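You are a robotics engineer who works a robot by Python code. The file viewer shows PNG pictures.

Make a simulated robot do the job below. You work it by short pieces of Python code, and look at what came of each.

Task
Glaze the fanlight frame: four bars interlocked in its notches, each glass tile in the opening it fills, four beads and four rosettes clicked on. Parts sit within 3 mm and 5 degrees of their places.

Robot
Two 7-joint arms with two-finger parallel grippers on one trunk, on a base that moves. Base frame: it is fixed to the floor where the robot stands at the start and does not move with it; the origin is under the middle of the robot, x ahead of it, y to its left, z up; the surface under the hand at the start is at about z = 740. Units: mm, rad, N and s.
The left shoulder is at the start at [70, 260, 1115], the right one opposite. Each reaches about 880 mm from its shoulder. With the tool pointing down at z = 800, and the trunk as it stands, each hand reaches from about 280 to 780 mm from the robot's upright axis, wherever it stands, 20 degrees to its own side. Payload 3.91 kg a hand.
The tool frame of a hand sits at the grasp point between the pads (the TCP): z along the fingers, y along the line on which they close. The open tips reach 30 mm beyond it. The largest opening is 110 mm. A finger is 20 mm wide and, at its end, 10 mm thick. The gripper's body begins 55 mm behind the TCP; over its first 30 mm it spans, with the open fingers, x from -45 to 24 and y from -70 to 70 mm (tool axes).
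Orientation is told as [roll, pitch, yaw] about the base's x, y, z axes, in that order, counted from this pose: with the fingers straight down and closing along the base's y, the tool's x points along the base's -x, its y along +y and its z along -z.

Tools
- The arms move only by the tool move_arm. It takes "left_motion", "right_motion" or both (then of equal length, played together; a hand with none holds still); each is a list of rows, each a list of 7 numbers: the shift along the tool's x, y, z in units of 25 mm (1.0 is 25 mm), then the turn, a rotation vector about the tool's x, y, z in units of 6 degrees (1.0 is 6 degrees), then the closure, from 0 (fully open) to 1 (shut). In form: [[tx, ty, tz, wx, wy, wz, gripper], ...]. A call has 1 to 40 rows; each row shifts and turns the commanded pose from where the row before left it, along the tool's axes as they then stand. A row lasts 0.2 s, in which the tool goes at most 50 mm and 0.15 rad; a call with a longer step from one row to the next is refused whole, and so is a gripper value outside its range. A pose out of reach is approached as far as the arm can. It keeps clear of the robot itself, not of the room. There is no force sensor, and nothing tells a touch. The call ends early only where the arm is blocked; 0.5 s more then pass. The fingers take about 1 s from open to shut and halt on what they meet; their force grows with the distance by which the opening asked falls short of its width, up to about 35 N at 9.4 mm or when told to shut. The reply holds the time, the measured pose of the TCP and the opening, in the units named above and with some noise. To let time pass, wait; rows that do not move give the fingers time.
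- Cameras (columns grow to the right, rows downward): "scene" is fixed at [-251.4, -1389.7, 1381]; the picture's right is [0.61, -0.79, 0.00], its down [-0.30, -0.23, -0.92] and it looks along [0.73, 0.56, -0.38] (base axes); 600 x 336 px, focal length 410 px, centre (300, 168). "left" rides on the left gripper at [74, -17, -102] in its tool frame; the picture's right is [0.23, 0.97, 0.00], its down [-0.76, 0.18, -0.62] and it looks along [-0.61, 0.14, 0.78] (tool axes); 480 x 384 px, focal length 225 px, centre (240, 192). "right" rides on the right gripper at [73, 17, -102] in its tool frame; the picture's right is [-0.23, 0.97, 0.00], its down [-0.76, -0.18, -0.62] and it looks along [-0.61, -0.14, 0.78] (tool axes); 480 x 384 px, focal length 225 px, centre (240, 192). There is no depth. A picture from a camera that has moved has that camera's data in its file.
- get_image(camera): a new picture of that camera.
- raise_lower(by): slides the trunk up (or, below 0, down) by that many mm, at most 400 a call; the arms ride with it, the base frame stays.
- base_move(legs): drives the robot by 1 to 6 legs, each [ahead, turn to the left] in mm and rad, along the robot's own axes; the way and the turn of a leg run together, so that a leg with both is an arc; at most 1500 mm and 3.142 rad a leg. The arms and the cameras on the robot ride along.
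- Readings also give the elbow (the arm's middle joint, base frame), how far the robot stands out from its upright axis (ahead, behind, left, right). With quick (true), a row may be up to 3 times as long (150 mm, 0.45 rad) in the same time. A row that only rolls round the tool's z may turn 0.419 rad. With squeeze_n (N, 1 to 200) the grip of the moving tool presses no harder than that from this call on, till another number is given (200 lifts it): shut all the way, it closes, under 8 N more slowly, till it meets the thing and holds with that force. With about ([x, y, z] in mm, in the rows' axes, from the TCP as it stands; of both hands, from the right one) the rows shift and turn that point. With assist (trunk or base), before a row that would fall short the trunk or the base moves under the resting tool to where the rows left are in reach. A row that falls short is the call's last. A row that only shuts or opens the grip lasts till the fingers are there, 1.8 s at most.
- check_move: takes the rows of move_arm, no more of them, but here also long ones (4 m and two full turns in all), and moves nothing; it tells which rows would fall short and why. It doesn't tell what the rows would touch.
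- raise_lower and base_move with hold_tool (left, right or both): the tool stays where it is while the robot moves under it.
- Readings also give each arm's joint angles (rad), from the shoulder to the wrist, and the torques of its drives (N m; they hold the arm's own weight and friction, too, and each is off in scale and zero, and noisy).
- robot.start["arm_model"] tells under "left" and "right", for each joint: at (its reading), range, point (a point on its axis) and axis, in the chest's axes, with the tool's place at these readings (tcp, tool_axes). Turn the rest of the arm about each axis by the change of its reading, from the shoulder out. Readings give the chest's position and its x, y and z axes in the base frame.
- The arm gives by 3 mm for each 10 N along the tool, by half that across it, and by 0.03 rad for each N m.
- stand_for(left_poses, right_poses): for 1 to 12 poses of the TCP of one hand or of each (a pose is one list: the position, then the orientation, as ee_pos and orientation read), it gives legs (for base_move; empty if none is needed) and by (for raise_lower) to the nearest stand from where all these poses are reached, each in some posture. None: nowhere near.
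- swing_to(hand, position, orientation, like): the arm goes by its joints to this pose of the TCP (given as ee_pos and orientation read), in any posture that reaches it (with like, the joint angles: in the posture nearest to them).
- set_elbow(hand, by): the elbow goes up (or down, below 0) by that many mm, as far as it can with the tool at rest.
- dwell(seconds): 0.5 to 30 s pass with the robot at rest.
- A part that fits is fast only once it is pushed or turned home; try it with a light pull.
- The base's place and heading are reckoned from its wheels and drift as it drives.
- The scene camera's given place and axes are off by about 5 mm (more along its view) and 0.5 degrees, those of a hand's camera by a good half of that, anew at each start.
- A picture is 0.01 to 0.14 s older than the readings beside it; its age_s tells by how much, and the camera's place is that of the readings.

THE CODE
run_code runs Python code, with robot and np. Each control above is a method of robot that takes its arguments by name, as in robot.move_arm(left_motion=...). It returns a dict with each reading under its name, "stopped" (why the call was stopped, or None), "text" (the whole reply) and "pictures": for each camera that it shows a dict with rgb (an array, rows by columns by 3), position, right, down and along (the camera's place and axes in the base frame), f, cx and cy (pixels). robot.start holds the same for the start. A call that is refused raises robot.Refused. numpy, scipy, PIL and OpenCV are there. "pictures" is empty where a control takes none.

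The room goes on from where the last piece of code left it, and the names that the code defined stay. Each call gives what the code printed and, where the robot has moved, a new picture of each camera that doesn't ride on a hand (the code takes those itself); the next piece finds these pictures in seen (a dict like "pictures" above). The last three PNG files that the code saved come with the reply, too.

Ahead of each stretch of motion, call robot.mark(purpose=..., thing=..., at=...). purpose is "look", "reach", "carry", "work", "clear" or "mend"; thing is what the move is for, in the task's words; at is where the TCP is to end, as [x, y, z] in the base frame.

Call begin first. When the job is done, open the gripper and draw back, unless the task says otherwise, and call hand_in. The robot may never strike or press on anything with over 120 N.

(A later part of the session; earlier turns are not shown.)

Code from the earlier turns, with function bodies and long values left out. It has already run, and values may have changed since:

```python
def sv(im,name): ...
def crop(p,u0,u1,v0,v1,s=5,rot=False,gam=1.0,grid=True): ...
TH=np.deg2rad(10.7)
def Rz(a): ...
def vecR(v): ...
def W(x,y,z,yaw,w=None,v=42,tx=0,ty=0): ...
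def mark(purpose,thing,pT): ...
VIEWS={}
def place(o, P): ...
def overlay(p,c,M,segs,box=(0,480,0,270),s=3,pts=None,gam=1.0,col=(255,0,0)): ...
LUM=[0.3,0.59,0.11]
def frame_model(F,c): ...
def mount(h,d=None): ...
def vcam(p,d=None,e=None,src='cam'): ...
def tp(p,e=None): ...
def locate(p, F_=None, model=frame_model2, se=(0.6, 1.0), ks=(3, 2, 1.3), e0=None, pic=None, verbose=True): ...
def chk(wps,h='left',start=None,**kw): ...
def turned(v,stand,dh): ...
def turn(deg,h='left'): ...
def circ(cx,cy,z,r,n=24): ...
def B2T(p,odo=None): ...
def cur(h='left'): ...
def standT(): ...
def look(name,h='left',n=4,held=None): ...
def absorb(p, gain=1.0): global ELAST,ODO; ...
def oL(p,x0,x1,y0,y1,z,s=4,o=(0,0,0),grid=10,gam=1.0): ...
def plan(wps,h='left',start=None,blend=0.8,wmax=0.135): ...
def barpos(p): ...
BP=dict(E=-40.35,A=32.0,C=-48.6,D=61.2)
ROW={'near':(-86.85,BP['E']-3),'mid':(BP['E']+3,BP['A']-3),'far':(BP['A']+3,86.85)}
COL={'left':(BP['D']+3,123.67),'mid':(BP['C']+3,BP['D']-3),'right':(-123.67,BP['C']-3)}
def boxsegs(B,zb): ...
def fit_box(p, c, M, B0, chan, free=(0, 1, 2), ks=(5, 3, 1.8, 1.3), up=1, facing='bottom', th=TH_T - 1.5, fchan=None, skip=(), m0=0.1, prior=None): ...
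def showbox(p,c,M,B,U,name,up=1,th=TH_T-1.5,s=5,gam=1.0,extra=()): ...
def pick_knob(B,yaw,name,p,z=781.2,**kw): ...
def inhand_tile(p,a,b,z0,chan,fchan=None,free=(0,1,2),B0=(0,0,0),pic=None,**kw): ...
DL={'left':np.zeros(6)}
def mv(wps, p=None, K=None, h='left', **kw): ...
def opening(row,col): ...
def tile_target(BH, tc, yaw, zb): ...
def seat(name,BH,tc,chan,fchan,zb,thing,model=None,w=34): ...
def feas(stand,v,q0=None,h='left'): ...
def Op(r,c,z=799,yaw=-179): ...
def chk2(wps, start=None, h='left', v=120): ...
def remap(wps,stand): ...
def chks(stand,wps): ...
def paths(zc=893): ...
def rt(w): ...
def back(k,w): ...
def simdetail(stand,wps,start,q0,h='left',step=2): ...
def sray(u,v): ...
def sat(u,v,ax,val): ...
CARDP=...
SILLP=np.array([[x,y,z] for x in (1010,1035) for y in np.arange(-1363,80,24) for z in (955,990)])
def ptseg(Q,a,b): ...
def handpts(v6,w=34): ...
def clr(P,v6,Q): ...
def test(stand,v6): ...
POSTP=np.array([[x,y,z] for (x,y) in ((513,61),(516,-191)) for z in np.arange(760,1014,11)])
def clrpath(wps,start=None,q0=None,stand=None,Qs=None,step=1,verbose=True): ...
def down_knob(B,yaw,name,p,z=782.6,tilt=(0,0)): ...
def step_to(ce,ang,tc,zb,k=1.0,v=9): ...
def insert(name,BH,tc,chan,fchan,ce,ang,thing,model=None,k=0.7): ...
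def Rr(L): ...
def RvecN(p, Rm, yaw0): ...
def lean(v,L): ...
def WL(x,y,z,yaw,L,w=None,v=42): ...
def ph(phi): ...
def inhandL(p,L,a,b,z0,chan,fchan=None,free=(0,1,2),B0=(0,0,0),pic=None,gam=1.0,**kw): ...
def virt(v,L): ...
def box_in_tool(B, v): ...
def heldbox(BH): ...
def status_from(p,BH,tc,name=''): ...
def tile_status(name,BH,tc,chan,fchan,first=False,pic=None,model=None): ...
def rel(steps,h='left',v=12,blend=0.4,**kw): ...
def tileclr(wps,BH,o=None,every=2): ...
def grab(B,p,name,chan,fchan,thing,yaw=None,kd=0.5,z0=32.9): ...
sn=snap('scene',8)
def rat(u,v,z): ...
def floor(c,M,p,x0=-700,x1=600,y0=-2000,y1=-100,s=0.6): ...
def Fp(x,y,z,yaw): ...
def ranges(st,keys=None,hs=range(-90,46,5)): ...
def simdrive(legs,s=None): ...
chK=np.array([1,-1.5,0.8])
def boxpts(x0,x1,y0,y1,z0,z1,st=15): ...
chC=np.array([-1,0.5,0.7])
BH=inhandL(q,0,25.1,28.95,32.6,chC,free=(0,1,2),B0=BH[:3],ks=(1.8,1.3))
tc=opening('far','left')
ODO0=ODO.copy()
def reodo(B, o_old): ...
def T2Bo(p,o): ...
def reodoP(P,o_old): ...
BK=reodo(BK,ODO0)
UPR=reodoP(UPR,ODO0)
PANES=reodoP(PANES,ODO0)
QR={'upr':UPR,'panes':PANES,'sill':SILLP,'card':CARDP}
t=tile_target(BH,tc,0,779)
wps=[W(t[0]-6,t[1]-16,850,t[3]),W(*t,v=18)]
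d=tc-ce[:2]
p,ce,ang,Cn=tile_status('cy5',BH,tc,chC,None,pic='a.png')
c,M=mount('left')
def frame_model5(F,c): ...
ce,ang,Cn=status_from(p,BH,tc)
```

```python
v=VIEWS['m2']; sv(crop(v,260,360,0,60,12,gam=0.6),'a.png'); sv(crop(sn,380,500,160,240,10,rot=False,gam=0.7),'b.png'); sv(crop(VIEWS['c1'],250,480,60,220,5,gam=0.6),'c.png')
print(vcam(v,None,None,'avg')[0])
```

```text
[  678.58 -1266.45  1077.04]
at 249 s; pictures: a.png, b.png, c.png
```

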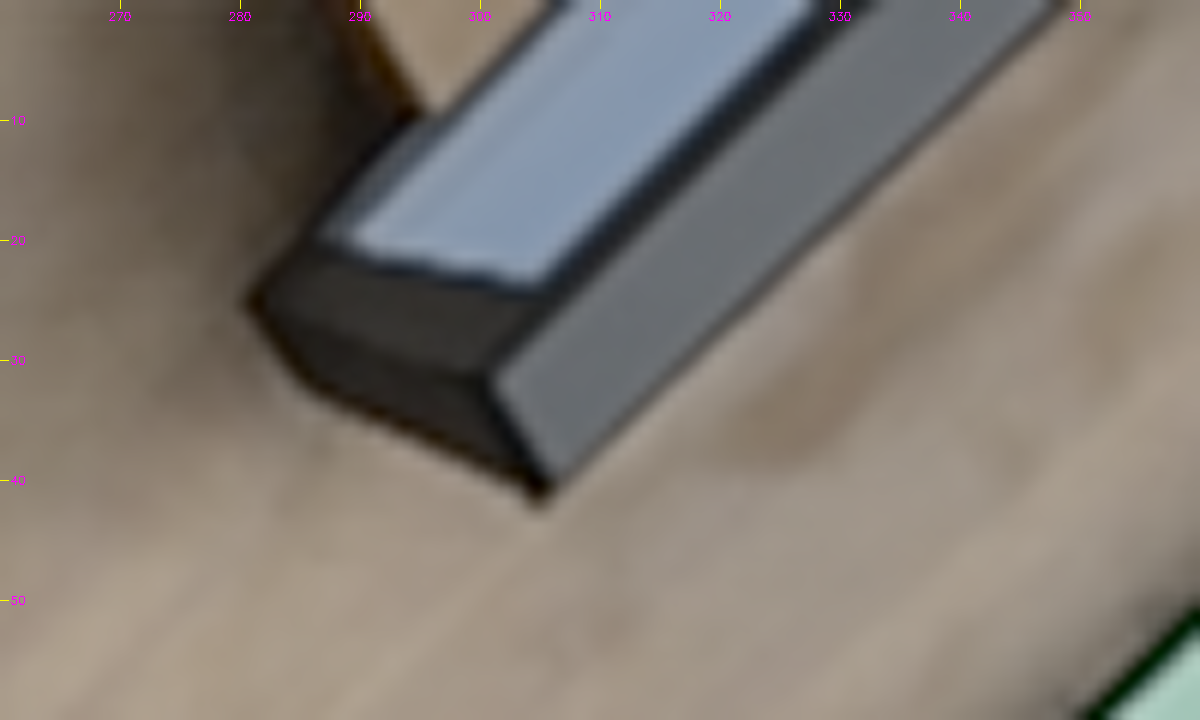

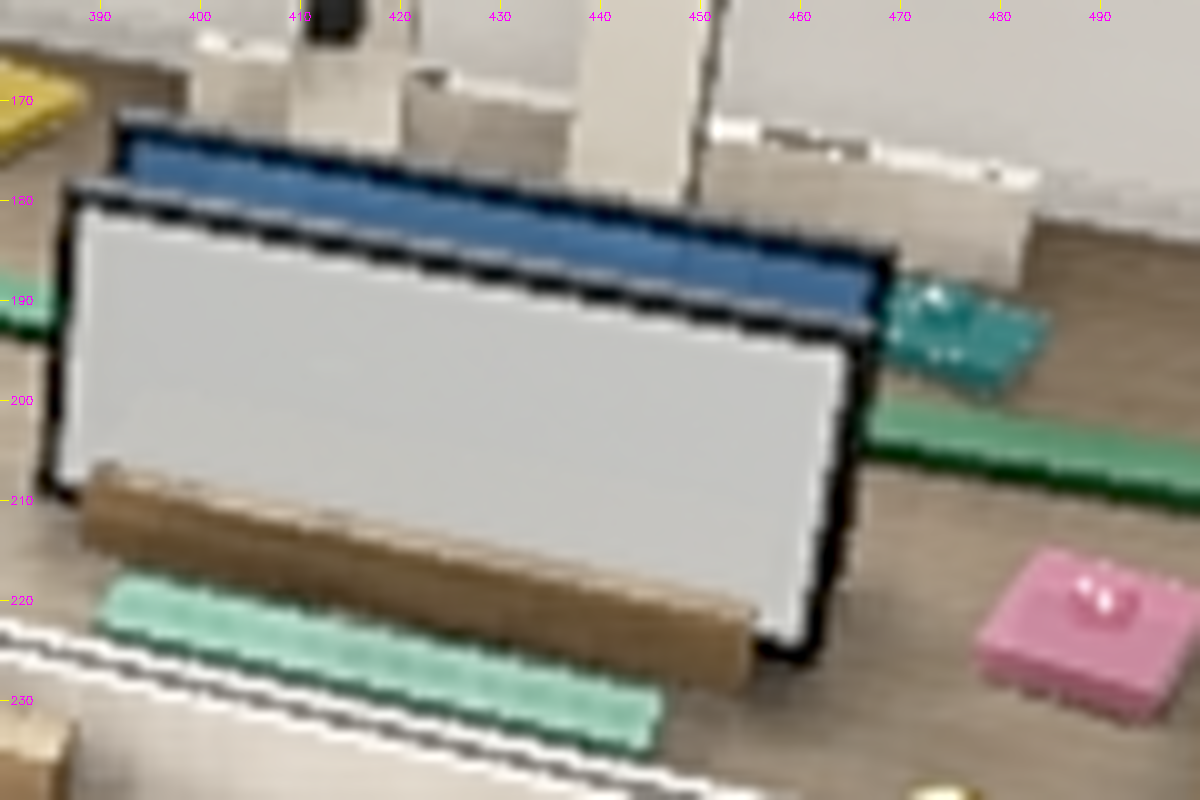

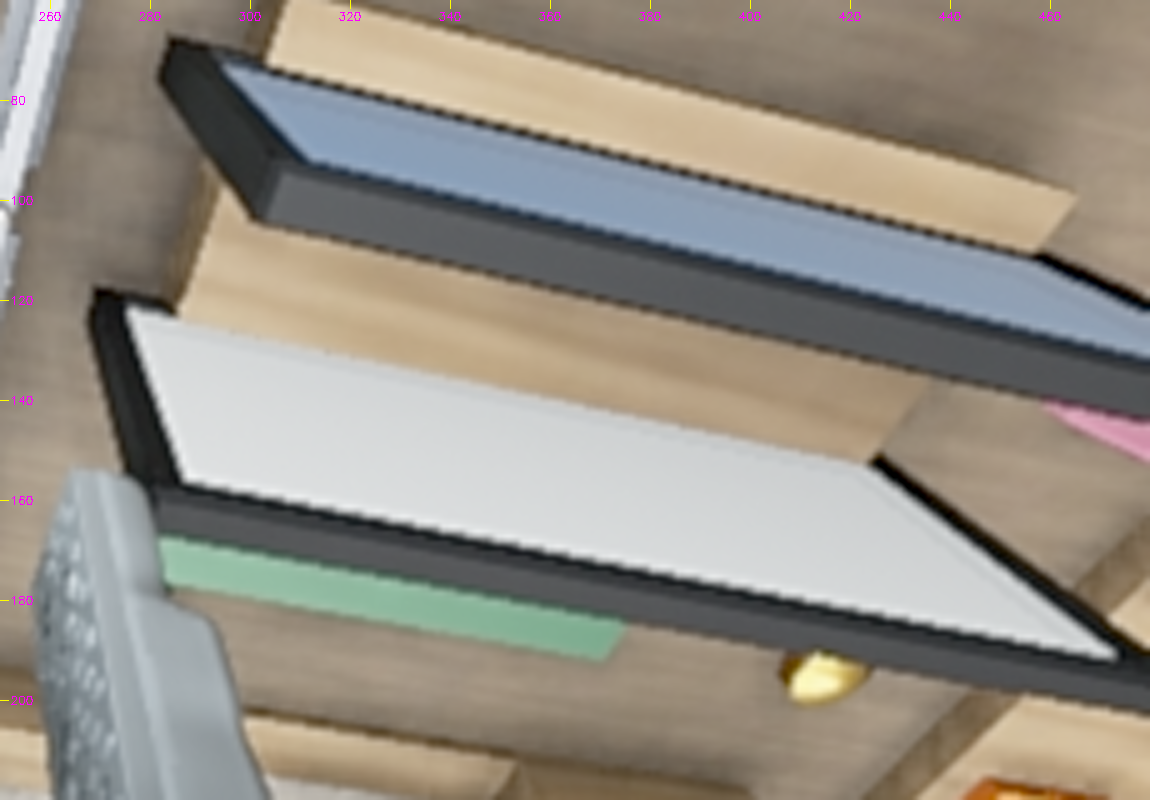

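```python
LP=-15; ywK=BK[2]-90; dd=ph(ywK+180)*7.5*LP/20
tgt=np.r_[BK[0]+dd[0],BK[1]+dd[1],925,ywK,0,0]; pre,_=turned(tgt,standT(),43); print(pre)
st=(*standT()[:2],np.rad2deg(standT()[2])-43,1172); v6=lean(np.r_[tgt[:2],783,ywK],LP); ok,q_,P=test(st,v6); print(ok,q_,clr(P,v6,PANES),clr(P,v6,UPR))
a=cur()
wps=[W(a[0],a[1],a[2]+30,a[3],v=22),W(660,-640,880,-18),WL(*pre[:4],LP)]
print(chk(wps)); o=clrpath(wps,Qs=QR)
mark('reach','pink glass tile',[tgt[0],tgt[1],783])
r=mv(wps)
p=look('m3'); sv(crop(p,0,480,0,270,3),'a.png')
sv(oL(p,600,1060,-1200,-760,749.3,s=2.4,grid=20,gam=0.8),'b.png')
```

```text
[ 732.98 -911.62  925.    -56.71    0.      0.  ]
True [ 1.56 -0.24 -2.37  0.86 -1.2   0.48  1.52] [226.65 172.05 116.67  55.52  33.81] [250.6  243.64 220.56 206.11 168.75]
(14, 'every row is in reach')
bad [] maxq2 0.85 margin [1.06, 0.2, 0.18, 0.94, 0.28, 1.32, 1.06] wall 905
   {'upr': [417, 213, 160, 145, 134], 'panes': [390, 266, 213, 134, 115], 'sill': [465, 287, 227, 223, 195], 'card': [432, 269, 212, 172, 137]} end q [1.91, -0.2, -2.39, 1.14, -1.17, 0.68, 1.64] P [[562, -860, 1273], [726, -990, 1167], [760, -953, 1109]]
rows 14 err [2.47, 1.38, -1.4, -0.18, -0.11, -0.13]
left t 252.1 T [ 735.45 -910.24  923.6   -56.9    12.43    8.1 ] w 34.0 q [1.845, -0.18, -2.257, 1.061, -1.337, 0.59, 1.522] elb [ 566. -850. 1252.] chest 1173.2
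at 252 s; pictures: scene, a.png, b.png
```

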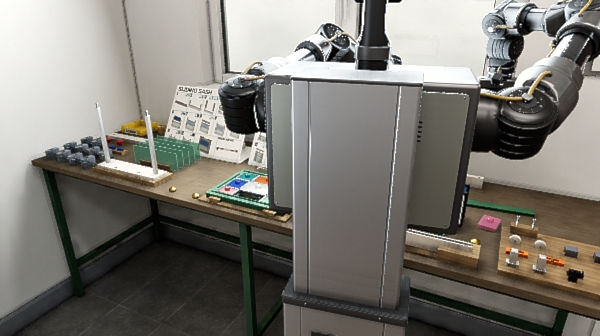

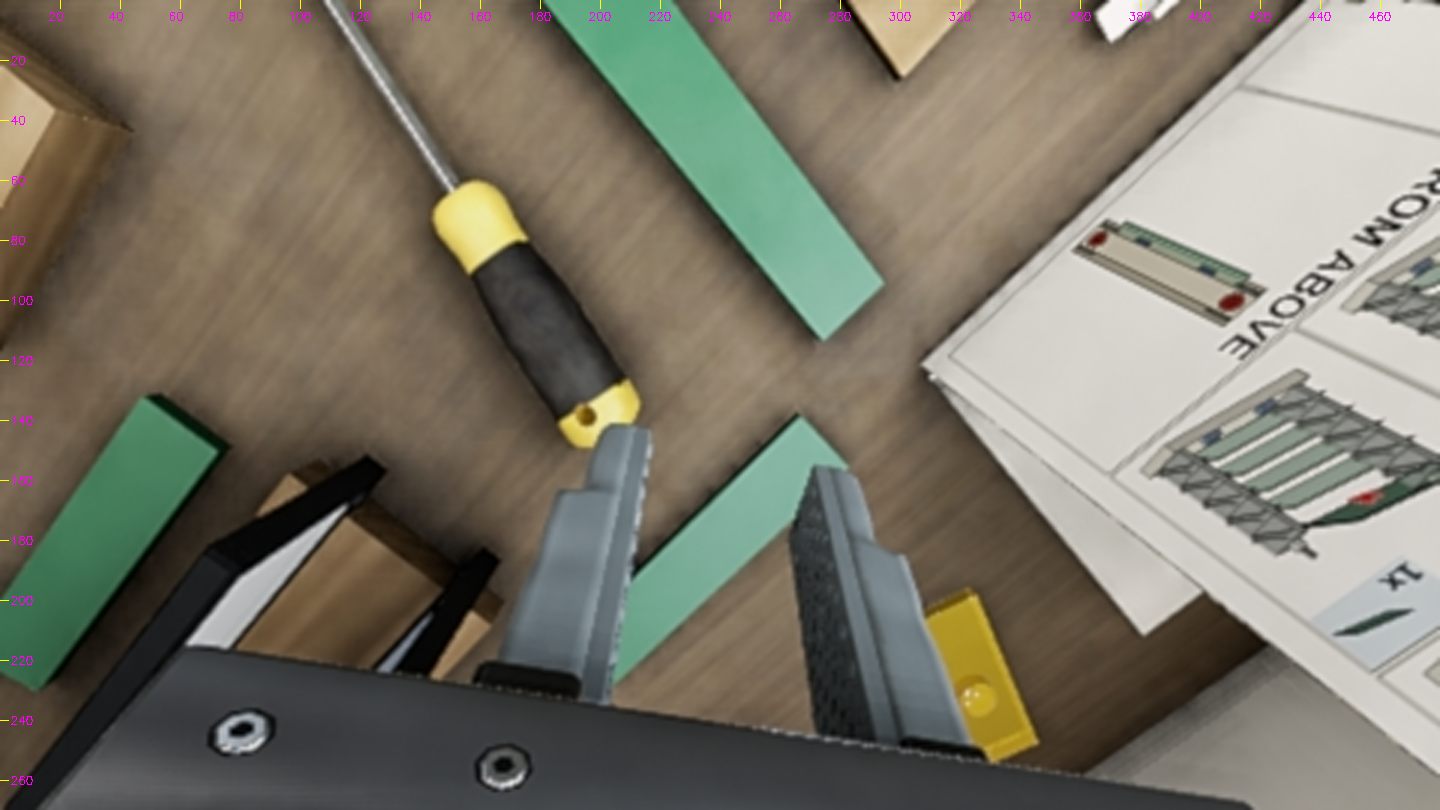

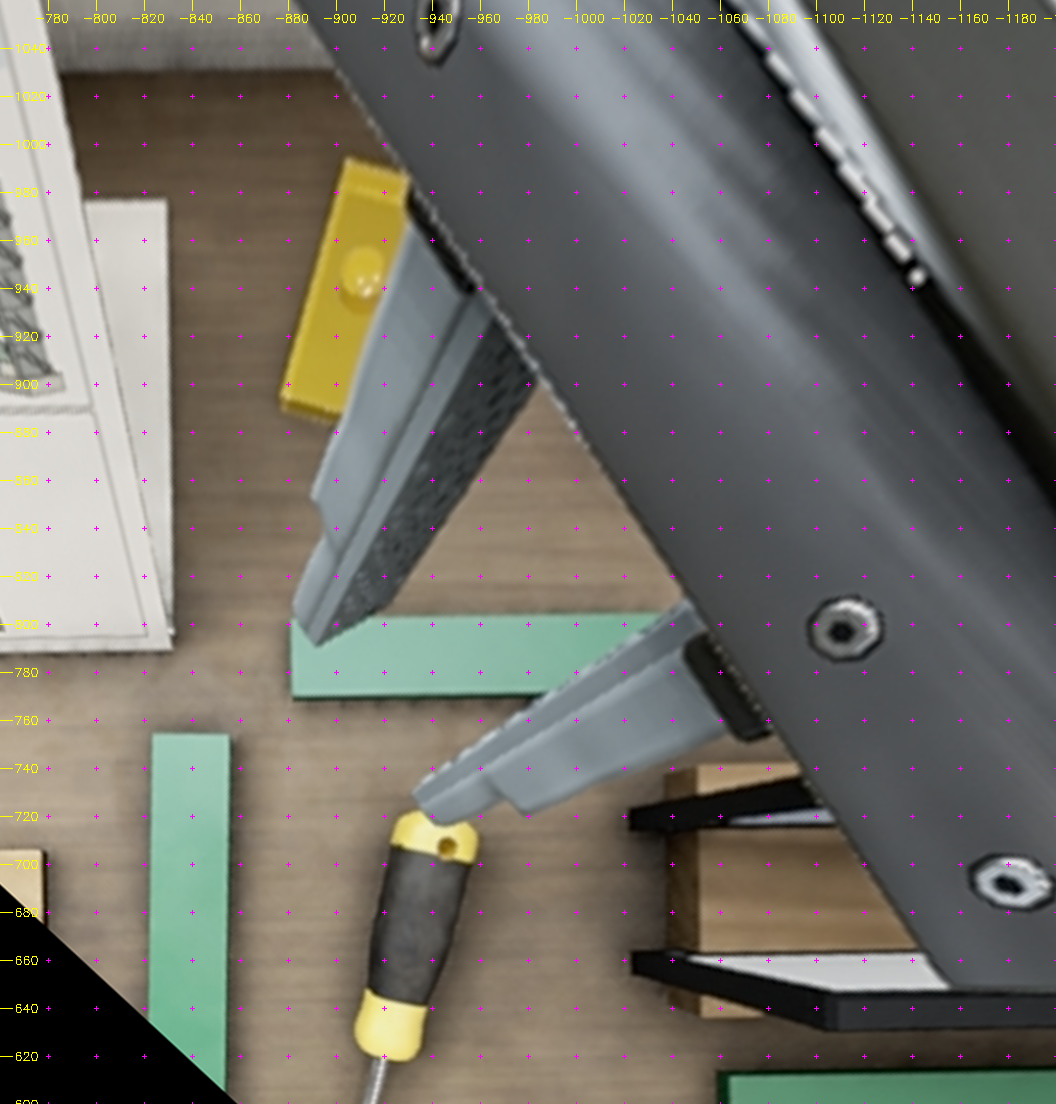

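```python
turn(-46)
p=look('pk0'); c,M=vcam(p,None,None,'avg')
B,U=fit_box(p,c,M,BK,chK,free=(0,1,2),ks=(8,5,3,1.8,1.3),facing='top'); showbox(p,c,M,B,U,'a.png',extra=circ(B[0],B[1],749.3,10))
sv(oL(p,560,900,-1500,-1200,749.3,s=3,grid=20,gam=0.8),'b.png')
```

```text
turned -44.12 stand [  176.9 -1098.3] -33.18
left t 254.7 T [  709.86 -1354.4    924.6   -101.32    14.64    -3.04] w 34.0 q [1.847, -0.178, -2.255, 1.063, -1.339, 0.588, 1.524] elb [  628. -1192.  1252.] chest 1173.2
box [  717.06 -1331.35    -9.03   749.3     35.29    25.37] [(19, -0.12, 0.06, ''), (17, -0.1, 0.05, ''), (24, -0.09, 0.07, ''), (17, -0.15, 0.11, '')]
at 255 s; pictures: scene, a.png, b.png
```

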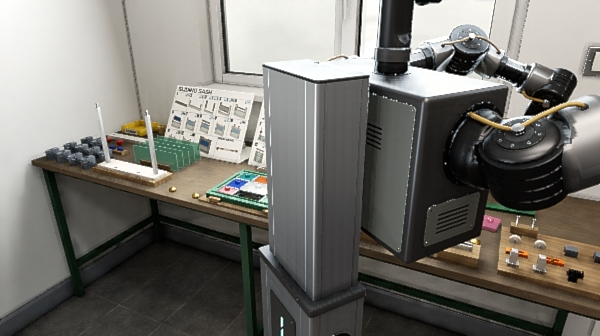

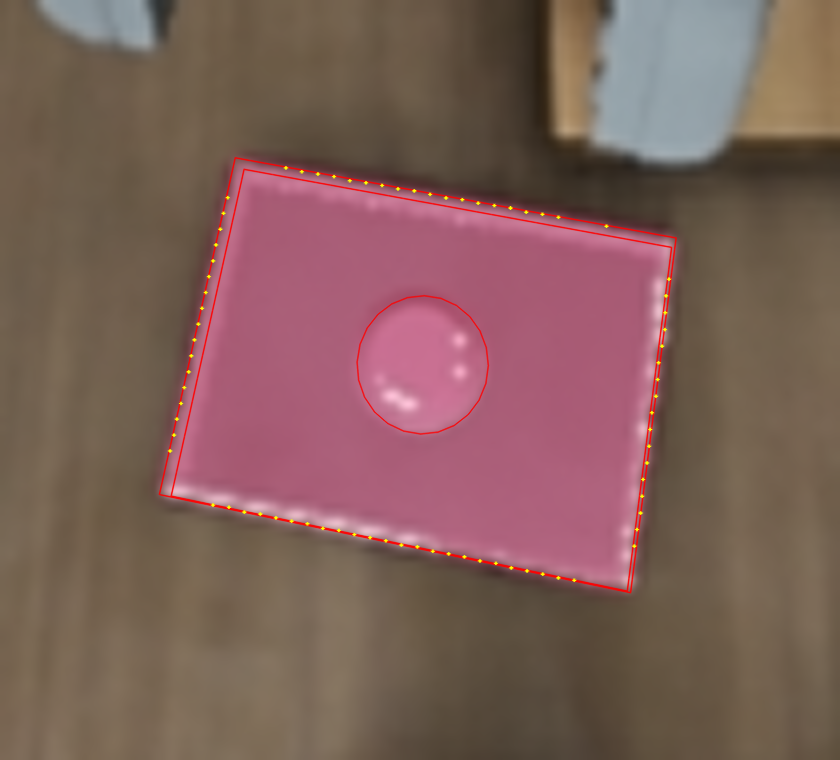

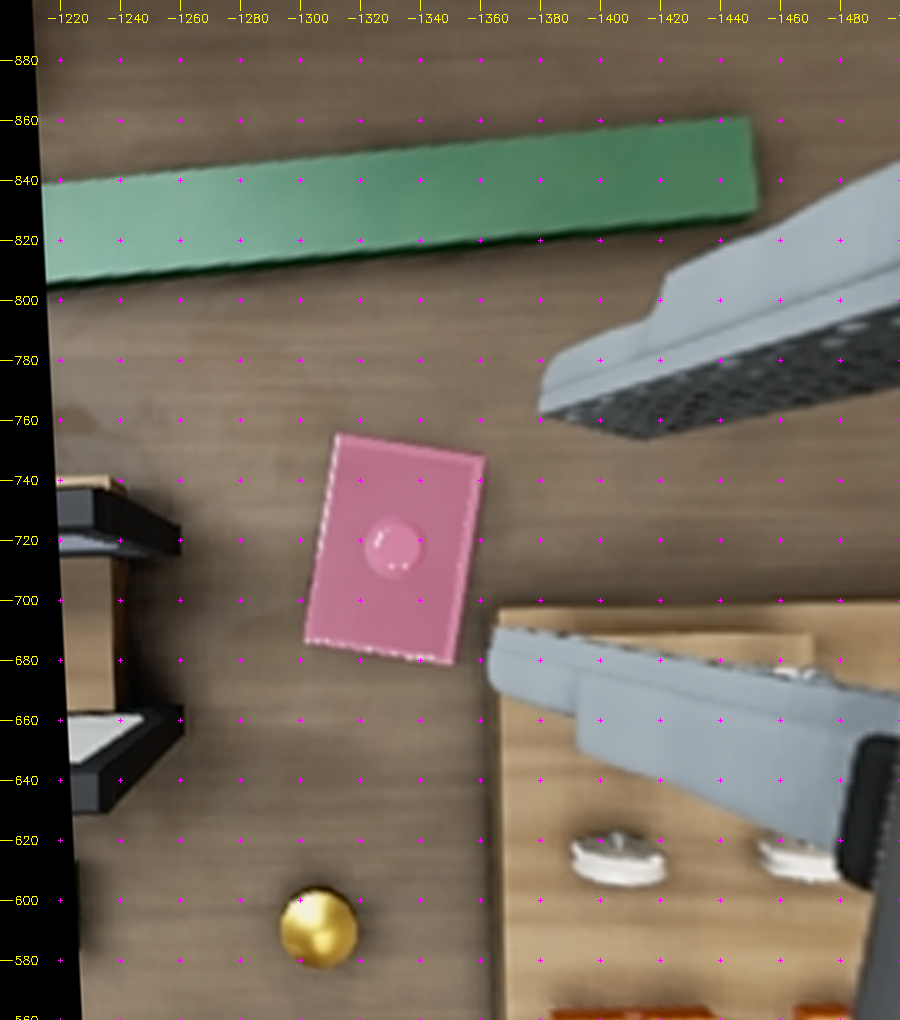

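```python
BK=np.array([B[0],B[1],B[2]+90,749.3,25.15,35.3]); ywK=BK[2]-180; dd=ph(ywK+180)*7.5*LP/20; LEAN=LP
PANES=np.vstack([boxpts(714,728,-1261,-1020,760,855,20),boxpts(653,667,-1262,-1020,760,855,20)]); QR['panes']=PANES
wps=[WL(BK[0]+dd[0],BK[1]+dd[1]-6,860,ywK,LP),WL(BK[0]+dd[0],BK[1]+dd[1],813,ywK,LP,v=22)]
full=wps+[WL(BK[0]+dd[0],BK[1]+dd[1],782,ywK,LP)]; print(chk(full)); o=clrpath(full,Qs=QR)
mv(wps,extra=1)
p=look('pk1'); c,M=vcam(p,None,None,'avg'); print(tp(p),DL)
chK=np.array([1,-1.3,0.6])
B,U=fit_box(p,c,M,BK,chK,free=(0,1,2),ks=(5,3,1.8,1.3)); showbox(p,c,M,B,U,'a.png',extra=circ(B[0],B[1],B[3],10)+circ(B[0],B[1],B[3]+11,7.5))
sv(crop(p,0,480,0,300,2.5),'b.png')
```

```text
(7, 'every row is in reach')
bad [] maxq2 -0.18 margin [1.08, 0.18, 0.17, 0.86, 0.26, 1.32, 1.38] wall 1580
   {'upr': [243, 236, 214, 200, 164], 'panes': [228, 174, 116, 56, 33], 'sill': [343, 294, 252, 256, 240], 'card': [454, 474, 543, 508, 452]} end q [1.56, -0.19, -2.34, 0.89, -1.21, 0.45, 1.54] P [[633, -1198, 1147], [672, -1399, 1033], [708, -1385, 966]]
rows 7 err [0.01, 0.65, -1.1, -0.15, -0.05, -0.03]
left t 256.1 T [  716.19 -1336.26   811.9    -99.18    14.76    -2.39] w 34.0 q [1.628, -0.154, -2.29, 0.995, -1.243, 0.436, 1.566] elb [  645. -1196.  1174.] chest 1172.1
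[  716.16 -1336.75   812.63   -99.2     14.78    -2.37] {'left': array([-0.01, -0.45,  0.77,  0.1 ,  0.04,  0.02])}
box [  716.85 -1331.81    80.68   749.3     25.15    35.3 ] [(5, -0.49, 0.04, ''), (35, -0.09, 0.16, 'F'), (9, -0.15, 0.09, ''), (20, -0.36, 0.03, '')]
at 256 s; pictures: scene, a.png, b.png
```

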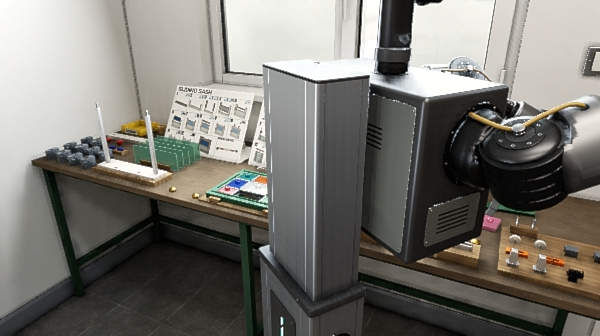

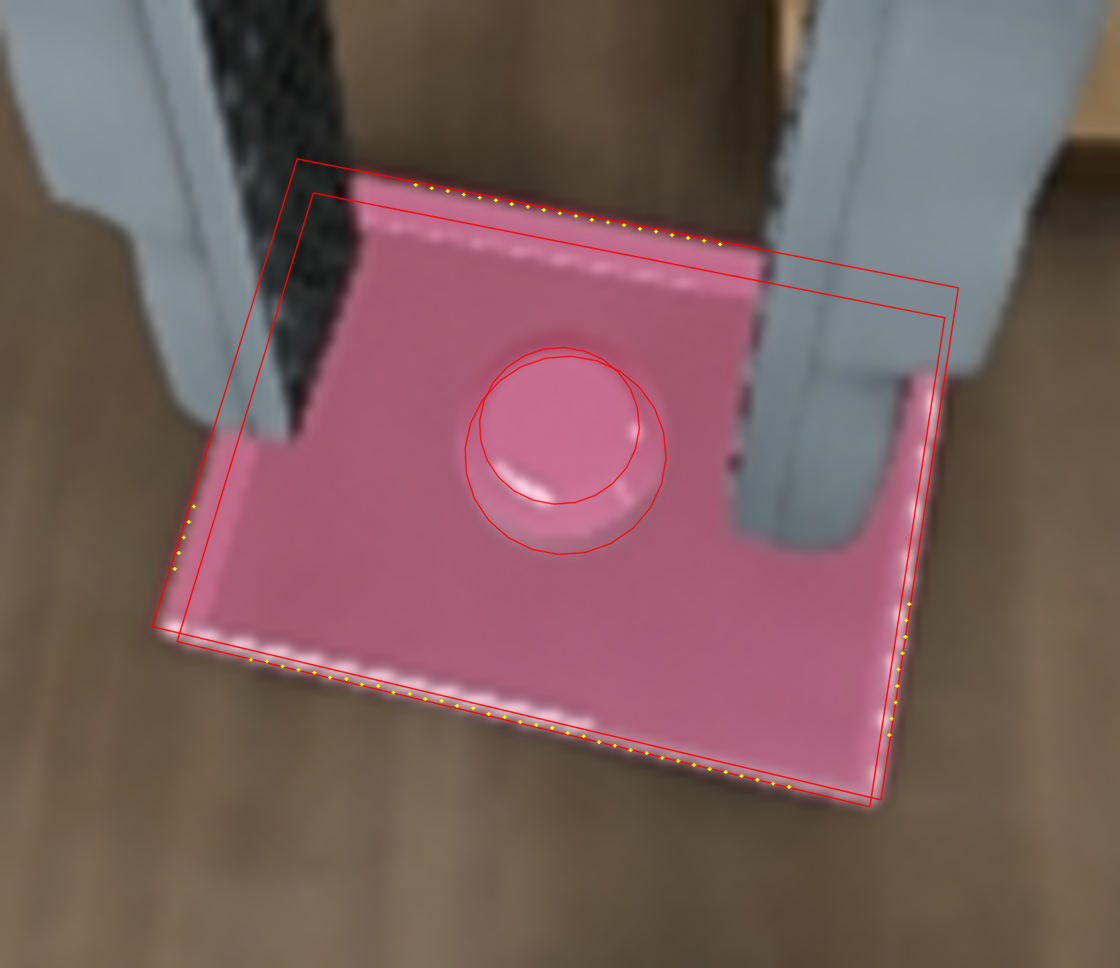

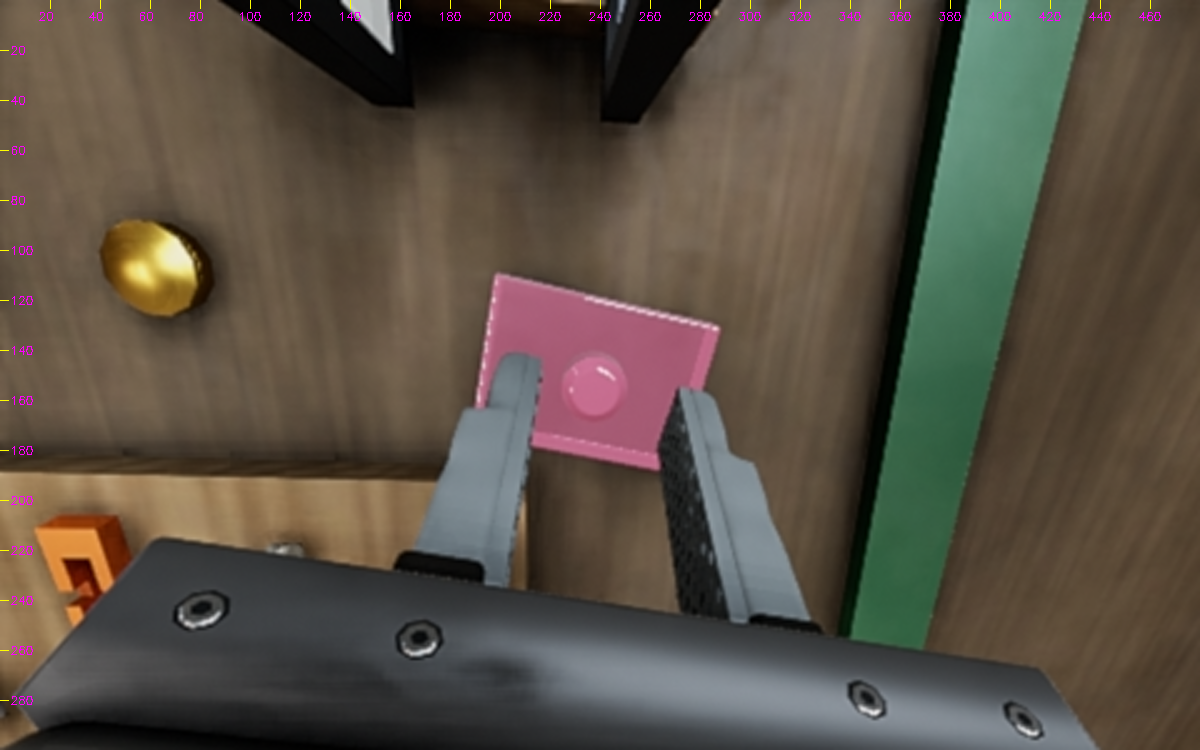

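```python
BK=B.copy(); BK[3]=749.0
BH,q=grab(BK,p,'pk2',chK,None,'pink glass tile',kd=0.4,z0=32.6)
```

```text
rows 5 err [1.12, -0.03, 0.6, 0.12, -0.06, -0.07]
left t 257.3 T [  717.06 -1337.38   783.2    -99.2     14.74    -2.5 ] w 34.0 q [1.562, -0.178, -2.325, 0.911, -1.216, 0.431, 1.539] elb [  638. -1198.  1148.] chest 1172.3
expect [ 5.35 -1.18  0.18 34.78 25.15 35.3 ]
box [ 5.44 -1.42  0.   34.78 25.15 35.3 ] [(10, 0.11, 0.09, ''), (41, 0.04, 0.13, 'F'), (5, 0.31, 0.01, ''), (22, 0.11, 0.05, '')]
left t 258.0 T [  716.58 -1337.68   783.2    -99.2     14.63    -2.48] w 18.9 q [1.562, -0.178, -2.323, 0.913, -1.216, 0.431, 1.541] elb [  638. -1198.  1148.] chest 1172.2
box [ 5.47  0.42 -0.02 35.4  25.15 35.3 ] [(25, 0.03, 0.09, ''), (41, -0.03, 0.1, 'F'), (11, 0.04, 0.03, ''), (7, -0.14, 0.06, '')]
at 258 s; pictures: scene, a.png
```

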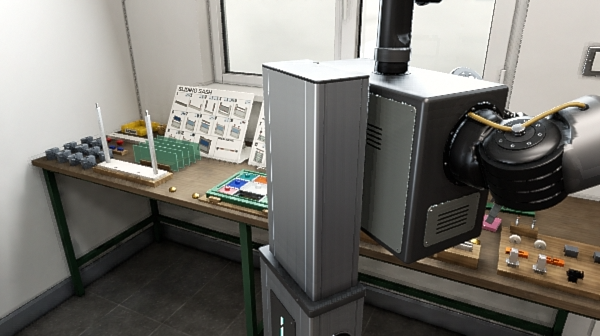

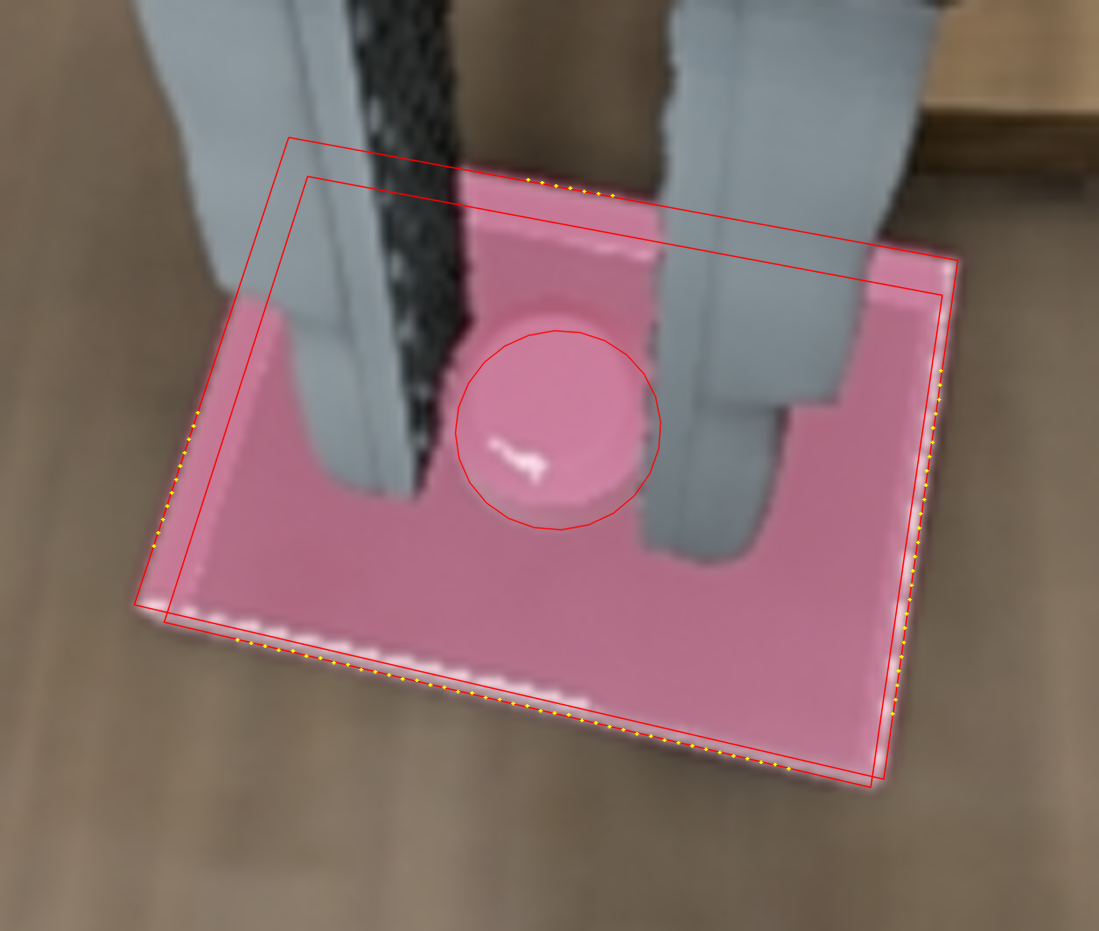

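```python
BH=inhandL(q,LP,25.15,35.3,35.1,chK,free=(0,1,2),B0=BH[:3],ks=(1.8,1.3))
tc=opening('far','right'); t=tile_target(BH,tc,0,779); print(t)
st=(*standT()[:2],-12,1172)
print(test(st,lean(np.r_[t[:2],800,t[3]],LP))[:2])
CARD2=np.array([[789+160*tt,-830+dd_,738+272*tt] for tt in np.linspace(0,1,28) for dd_ in (0,12,25,40,60,90,130,180,240,310,390)])
QR['card']=CARD2
for yw,L in [(-15,0),(-15,15),(5,15),(20,15),(20,20),(-105,-15),(-105,-20),(-60,0),(-195,-15),(-195,-20),(-165,-20),(-150,-20)]:
    for hd in (-12,-22):
        d_=ph(yw+180)*7.5*L/20; v6=lean([939+d_[0],-911+d_[1],783,yw],L); ok,q_,P=test((st[0],st[1],hd,1172),v6)
        print(yw,L,hd,ok,np.round(q_,2).tolist(),{k:np.round(clr(P,v6,Q)[1:]).astype(int).tolist() for k,Q in QR.items() if k!='panes'})
```

```text
box [ 5.51  0.43 -0.05 35.1  25.15 35.3 ] [(25, 0.05, 0.08, ''), (41, -0.03, 0.1, 'F'), (11, 0.2, 0.02, ''), (7, -0.03, 0.06, '')]
[ 643.73 -694.51  825.3     0.73]
(True, array([ 1.61,  1.15, -2.07,  1.76, -1.3 ,  0.12,  2.38]))
-15 0 -12 False [1.44, 0.13, -2.56, 0.35, -0.9, 0.83, 2.12] {'upr': [65, 63, 97, 83], 'sill': [80, 32, 36, 89], 'card': [85, 30, 37, 50]}
-15 0 -22 True [1.49, 0.52, -2.13, 0.7, -1.11, 0.4, 1.98] {'upr': [88, 82, 97, 83], 'sill': [57, 23, 29, 89], 'card': [65, 31, 39, 50]}
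-15 15 -12 True [1.37, 0.47, -1.66, 0.83, -1.07, -0.09, 1.87] {'upr': [129, 100, 101, 84], 'sill': [101, 75, 75, 89], 'card': [53, 24, 27, 41]}
-15 15 -22 True [1.35, 0.81, -1.64, 1.15, -1.06, -0.16, 2.01] {'upr': [132, 100, 101, 84], 'sill': [97, 75, 75, 89], 'card': [47, 24, 27, 41]}
5 15 -12 True [1.37, 0.43, -1.65, 0.8, -1.12, -0.18, 2.23] {'upr': [111, 81, 89, 77], 'sill': [100, 76, 77, 94], 'card': [64, 42, 43, 37]}
5 15 -22 True [1.37, 0.76, -1.69, 1.14, -1.11, -0.22, 2.41] {'upr': [112, 81, 89, 77], 'sill': [96, 77, 77, 94], 'card': [61, 42, 43, 37]}
20 15 -12 True [1.38, 0.37, -1.66, 0.72, -1.17, -0.21, 2.47] {'upr': [96, 67, 75, 67], 'sill': [95, 73, 74, 87], 'card': [74, 54, 53, 48]}
20 15 -22 True [1.4, 0.71, -1.74, 1.1, -1.15, -0.23, 2.69] {'upr': [95, 67, 75, 67], 'sill': [92, 73, 74, 87], 'card': [73, 54, 53, 48]}
20 20 -12 True [1.33, 0.43, -1.55, 0.87, -1.16, -0.4, 2.51] {'upr': [98, 62, 70, 65], 'sill': [107, 89, 88, 90], 'card': [77, 64, 56, 47]}
20 20 -22 True [1.36, 0.74, -1.68, 1.19, -1.14, -0.37, 2.73] {'upr': [93, 62, 70, 65], 'sill': [103, 89, 88, 90], 'card': [80, 64, 56, 47]}
-105 -15 -12 False [1.47, 0.06, -2.56, 0.46, -1.03, 0.56, 0.59] {'upr': [23, 18, 45, 68], 'sill': [94, 52, 54, 53], 'card': [139, 81, 78, 14]}
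-105 -15 -22 True [1.48, 0.41, -2.14, 0.69, -1.22, 0.17, 0.48] {'upr': [39, 26, 42, 68], 'sill': [62, 36, 42, 53], 'card': [119, 84, 80, 14]}
-105 -20 -12 False [1.48, 0.04, -2.56, 0.5, -1.08, 0.48, 0.62] {'upr': [13, 3, 30, 60], 'sill': [100, 60, 61, 55], 'card': [156, 98, 87, 24]}
-105 -20 -22 True [1.47, 0.37, -2.16, 0.66, -1.26, 0.11, 0.5] {'upr': [23, 7, 25, 60], 'sill': [63, 40, 47, 55], 'card': [137, 101, 88, 24]}
-60 0 -12 False [1.44, 0.13, -2.56, 0.35, -0.9, 0.83, 1.34] {'upr': [65, 63, 97, 70], 'sill': [80, 32, 36, 87], 'card': [85, 29, 37, 4]}
-60 0 -22 True [1.49, 0.52, -2.14, 0.7, -1.1, 0.4, 1.21] {'upr': [87, 81, 97, 70], 'sill': [57, 23, 29, 87], 'card': [66, 32, 40, 4]}
-195 -15 -12 True [1.39, 0.47, -1.72, 0.84, -1.05, -0.06, -1.24] {'upr': [127, 100, 101, 84], 'sill': [102, 75, 75, 24], 'card': [55, 24, 28, 26]}
-195 -15 -22 True [1.36, 0.8, -1.67, 1.16, -1.04, -0.15, -1.11] {'upr': [131, 100, 101, 84], 'sill': [97, 75, 75, 24], 'card': [48, 24, 28, 26]}
-195 -20 -12 True [1.33, 0.55, -1.6, 0.99, -1.0, -0.21, -1.24] {'upr': [141, 106, 104, 85], 'sill': [116, 91, 89, 23], 'card': [57, 26, 25, 22]}
-195 -20 -22 True [1.29, 0.87, -1.57, 1.26, -1.0, -0.27, -1.12] {'upr': [143, 105, 104, 85], 'sill': [112, 91, 89, 23], 'card': [52, 26, 25, 22]}
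-165 -20 -12 True [1.37, 0.45, -1.66, 0.92, -1.1, -0.32, -0.66] {'upr': [100, 68, 76, 63], 'sill': [111, 91, 89, 29], 'card': [79, 59, 52, 43]}
-165 -20 -22 True [1.37, 0.76, -1.71, 1.22, -1.1, -0.35, -0.49] {'upr': [99, 68, 76, 63], 'sill': [107, 91, 89, 29], 'card': [77, 59, 52, 43]}
-150 -20 -12 True [1.39, 0.36, -1.72, 0.8, -1.16, -0.3, -0.4] {'upr': [78, 50, 58, 50], 'sill': [103, 84, 84, 33], 'card': [93, 73, 64, 48]}
-150 -20 -22 True [1.42, 0.68, -1.8, 1.15, -1.16, -0.32, -0.19] {'upr': [76, 50, 58, 50], 'sill': [99, 84, 84, 33], 'card': [92, 73, 64, 48]}
at 258 s; pictures: none, as the robot has not moved
```

```python
a=cur(); av=virt(a,LP); DL['left']=np.zeros(6)
mark('carry','pink glass tile',tile_target(BH,tc,0,754.7))
r=mv([WL(a[0],a[1],a[2]+35,av[3],LP,v=22),WL(a[0]-8,a[1]-2,880,av[3]+10,LP),WL(a[0]-25,a[1]+20,928,av[3]+22,LP)])
turn(21)
t=tile_target(BH,tc,0,781)
wps=[WL(700,-960,925,-30,LP),WL(660,-760,880,-6,LP),WL(t[0],t[1]-4,848,t[3],LP),WL(*t,LP,v=18)]
print(chk(wps)); o=clrpath(wps,Qs=QR)
rows,S=plan(wps); print([ (round(min(np.linalg.norm((s[:3]+heldbox(BH)[0]@vecR(s).T)[:,None]-Q[None],axis=2).min() for Q in (CARD2,PANES)))) for s in S])
```

```text
rows 7 err [1.54, 0.68, -0.6, -0.04, 0.16, 0.37]
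left t 259.9 T [  693.12 -1317.     927.4    -77.25    14.79     3.69] w 18.9 q [1.899, -0.051, -2.238, 1.295, -1.248, 0.634, 2.046] elb [  658. -1154.  1274.] chest 1172.3
turned 20.86 stand [  176.8 -1100.1] -12.32
left t 261.9 T [  736.27 -1115.95   926.7    -56.27    12.56     8.32] w 18.9 q [1.901, -0.047, -2.232, 1.307, -1.25, 0.621, 2.054] elb [ 648. -979. 1274.] chest 1171.8
(14, 'every row is in reach')
bad [] maxq2 1.18 margin [0.99, 0.33, 0.25, 0.58, 0.12, 1.33, 0.42] wall 950
   {'upr': [340, 213, 136, 101, 73], 'panes': [354, 272, 205, 111, 106], 'sill': [403, 273, 224, 220, 192], 'card': [344, 202, 171, 151, 136]} end q [1.71, 1.18, -2.11, 1.8, -1.34, 0.15, 2.39] P [[539, -565, 1180], [704, -702, 1087], [693, -694, 1011]]
[27, 26, 25, 25, 26, 33, 65, 104, 131, 135, 140, 141, 137, 133, 133]
at 262 s; pictures: scene
```

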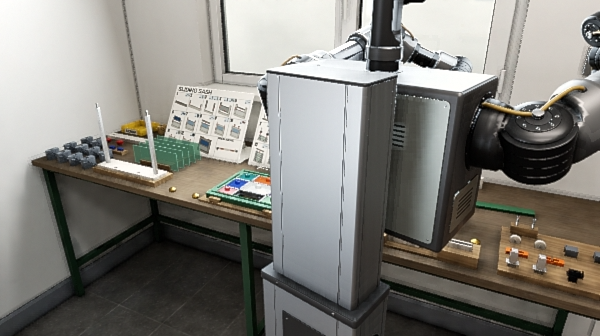

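```python
mv(wps,extra=1)
p,ce,ang,Cn=tile_status('pk4',BH,tc,chK,None,first=True,pic='a.png')
BH2=inhandL(p,LP,BH[4],BH[5],BH[3],np.array([1,-1.4,0.4]),free=(0,1,2),B0=BH[:3],ks=(1.8,1.3),pic='b.png')
```

```text
rows 15 err [-1.06, 1.9, 0.4, -0.36, 0.31, 0.41]
left t 264.9 T [ 642.67 -692.61  827.7     0.37    0.12   15.41] w 18.9 q [1.855, 1.14, -2.323, 1.82, -1.246, 0.197, 2.412] elb [ 545. -571. 1201.] chest 1169.8
locate e [ 3.8  -0.56 -0.26 -0.47 -0.42 -2.99] sd [0.25 0.13 0.19 0.89 0.97 1.36] n 213 med|r| 0.24
locate e [ 3.68 -0.58 -0.11 -1.04  0.01 -2.47] sd [0.09 0.08 0.13 0.75 0.92 0.46] n 461 med|r| 0.19
pk4 off [2.14 1.42] ang -0.52 corner z [781.58 781.75 782.08 781.91] w 18.9
box [ 5.37  0.44 -0.11 35.1  25.15 35.3 ] [(25, -0.08, 0.11, ''), (41, 0.01, 0.07, 'F'), (11, -0.46, 0.25, ''), (7, 0.14, 0.13, '')]
at 265 s; pictures: scene, a.png, b.png
```

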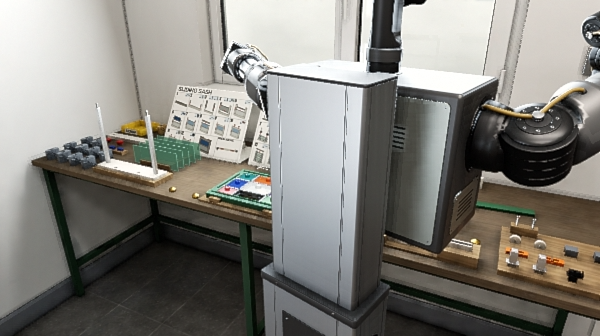

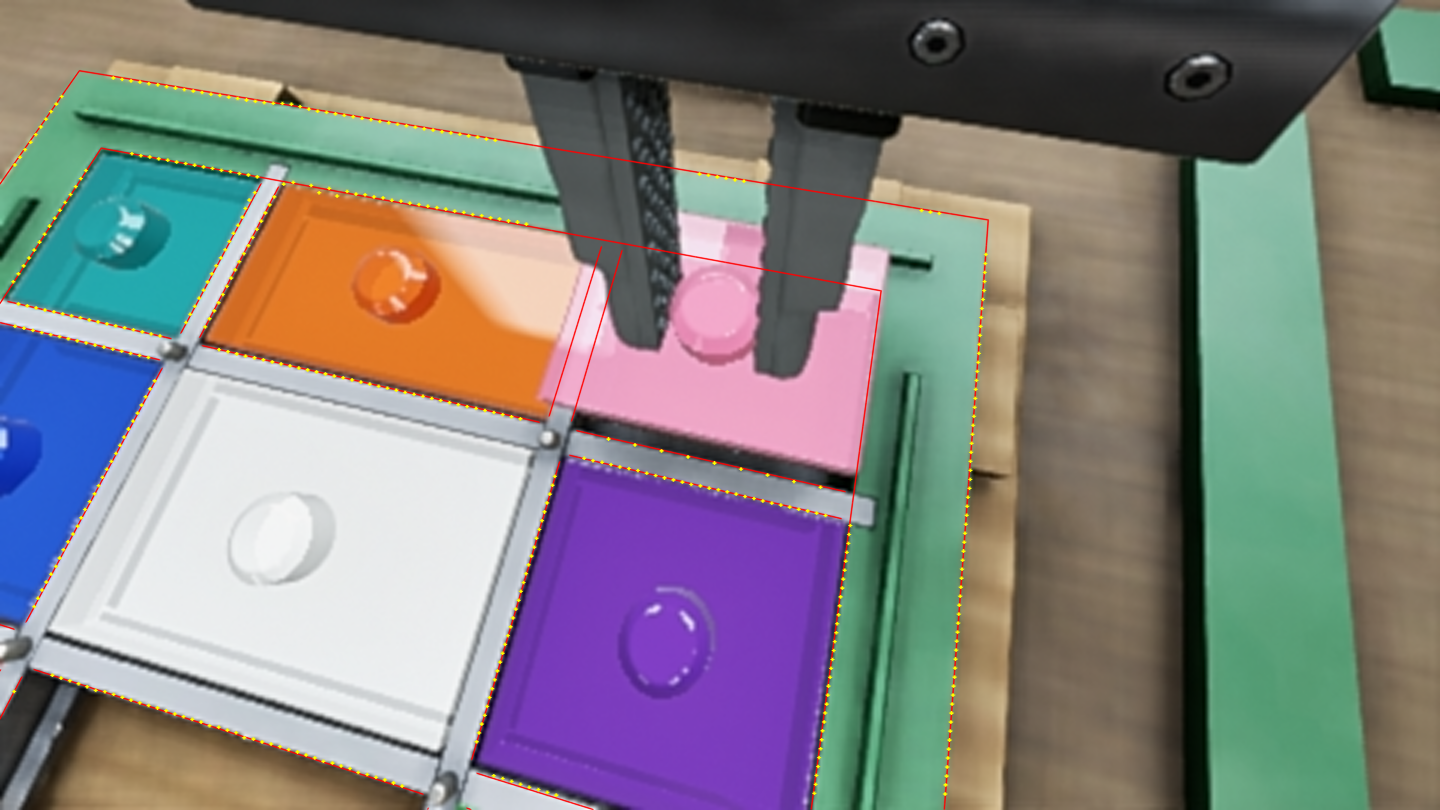

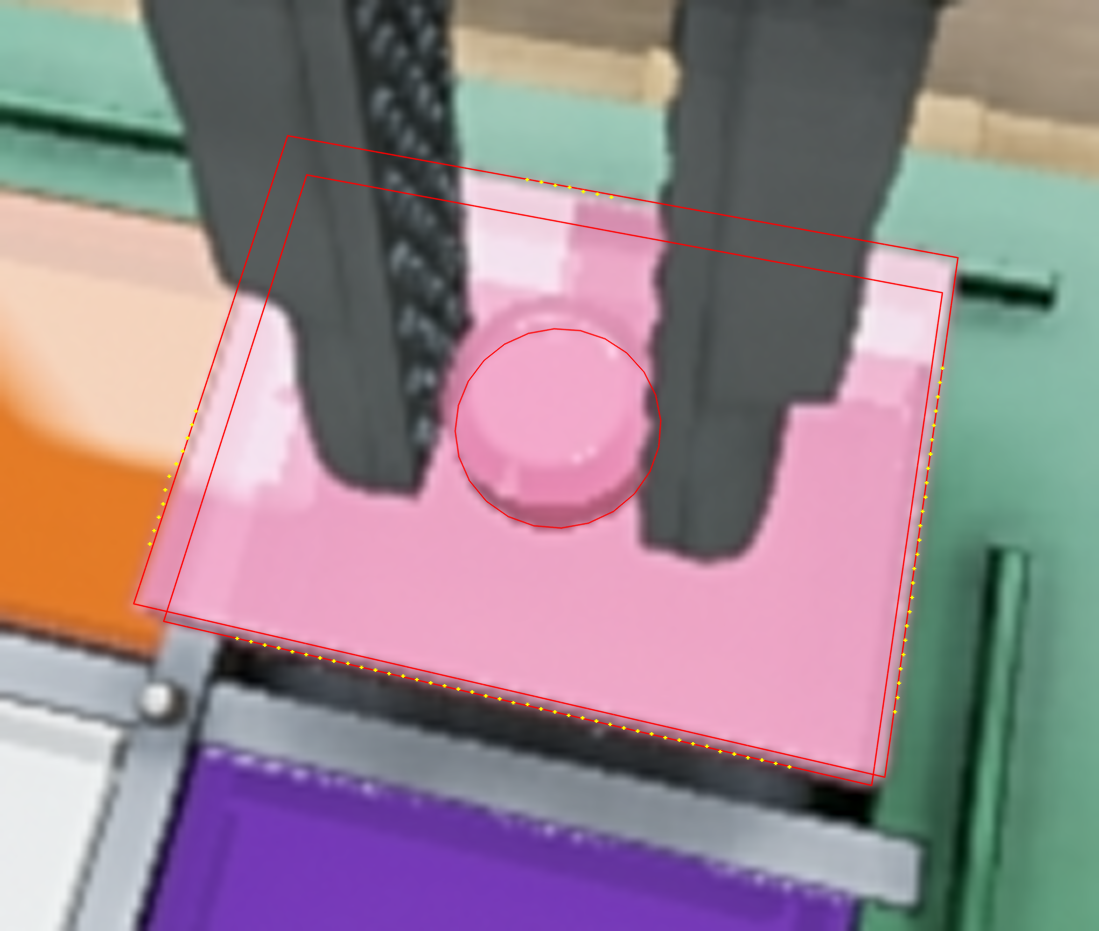

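```python
absorb(p); step_to(ce,ang,tc,773,k=0.85,v=8)
p,ce,ang,Cn=tile_status('pk5',BH,tc,chK,None,pic='a.png')
```

```text
rows 3 err [-0.5, -0.29, -1.47, 0.21, 0.22, 0.42]
left t 265.8 T [ 644.04 -694.71  817.4     0.85    0.05   15.42] w 18.9 q [1.827, 1.138, -2.323, 1.817, -1.225, 0.185, 2.421] elb [ 553. -572. 1194.] chest 1169.8
locate e [-1.27  0.49  0.38 -1.45 -0.46 -1.39] sd [0.1  0.08 0.14 0.82 1.07 0.49] n 446 med|r| 0.2
pk5 off [0.17 0.67] ang -0.04 corner z [772.2  772.41 772.74 772.53] w 18.9
at 266 s; pictures: scene, a.png
```

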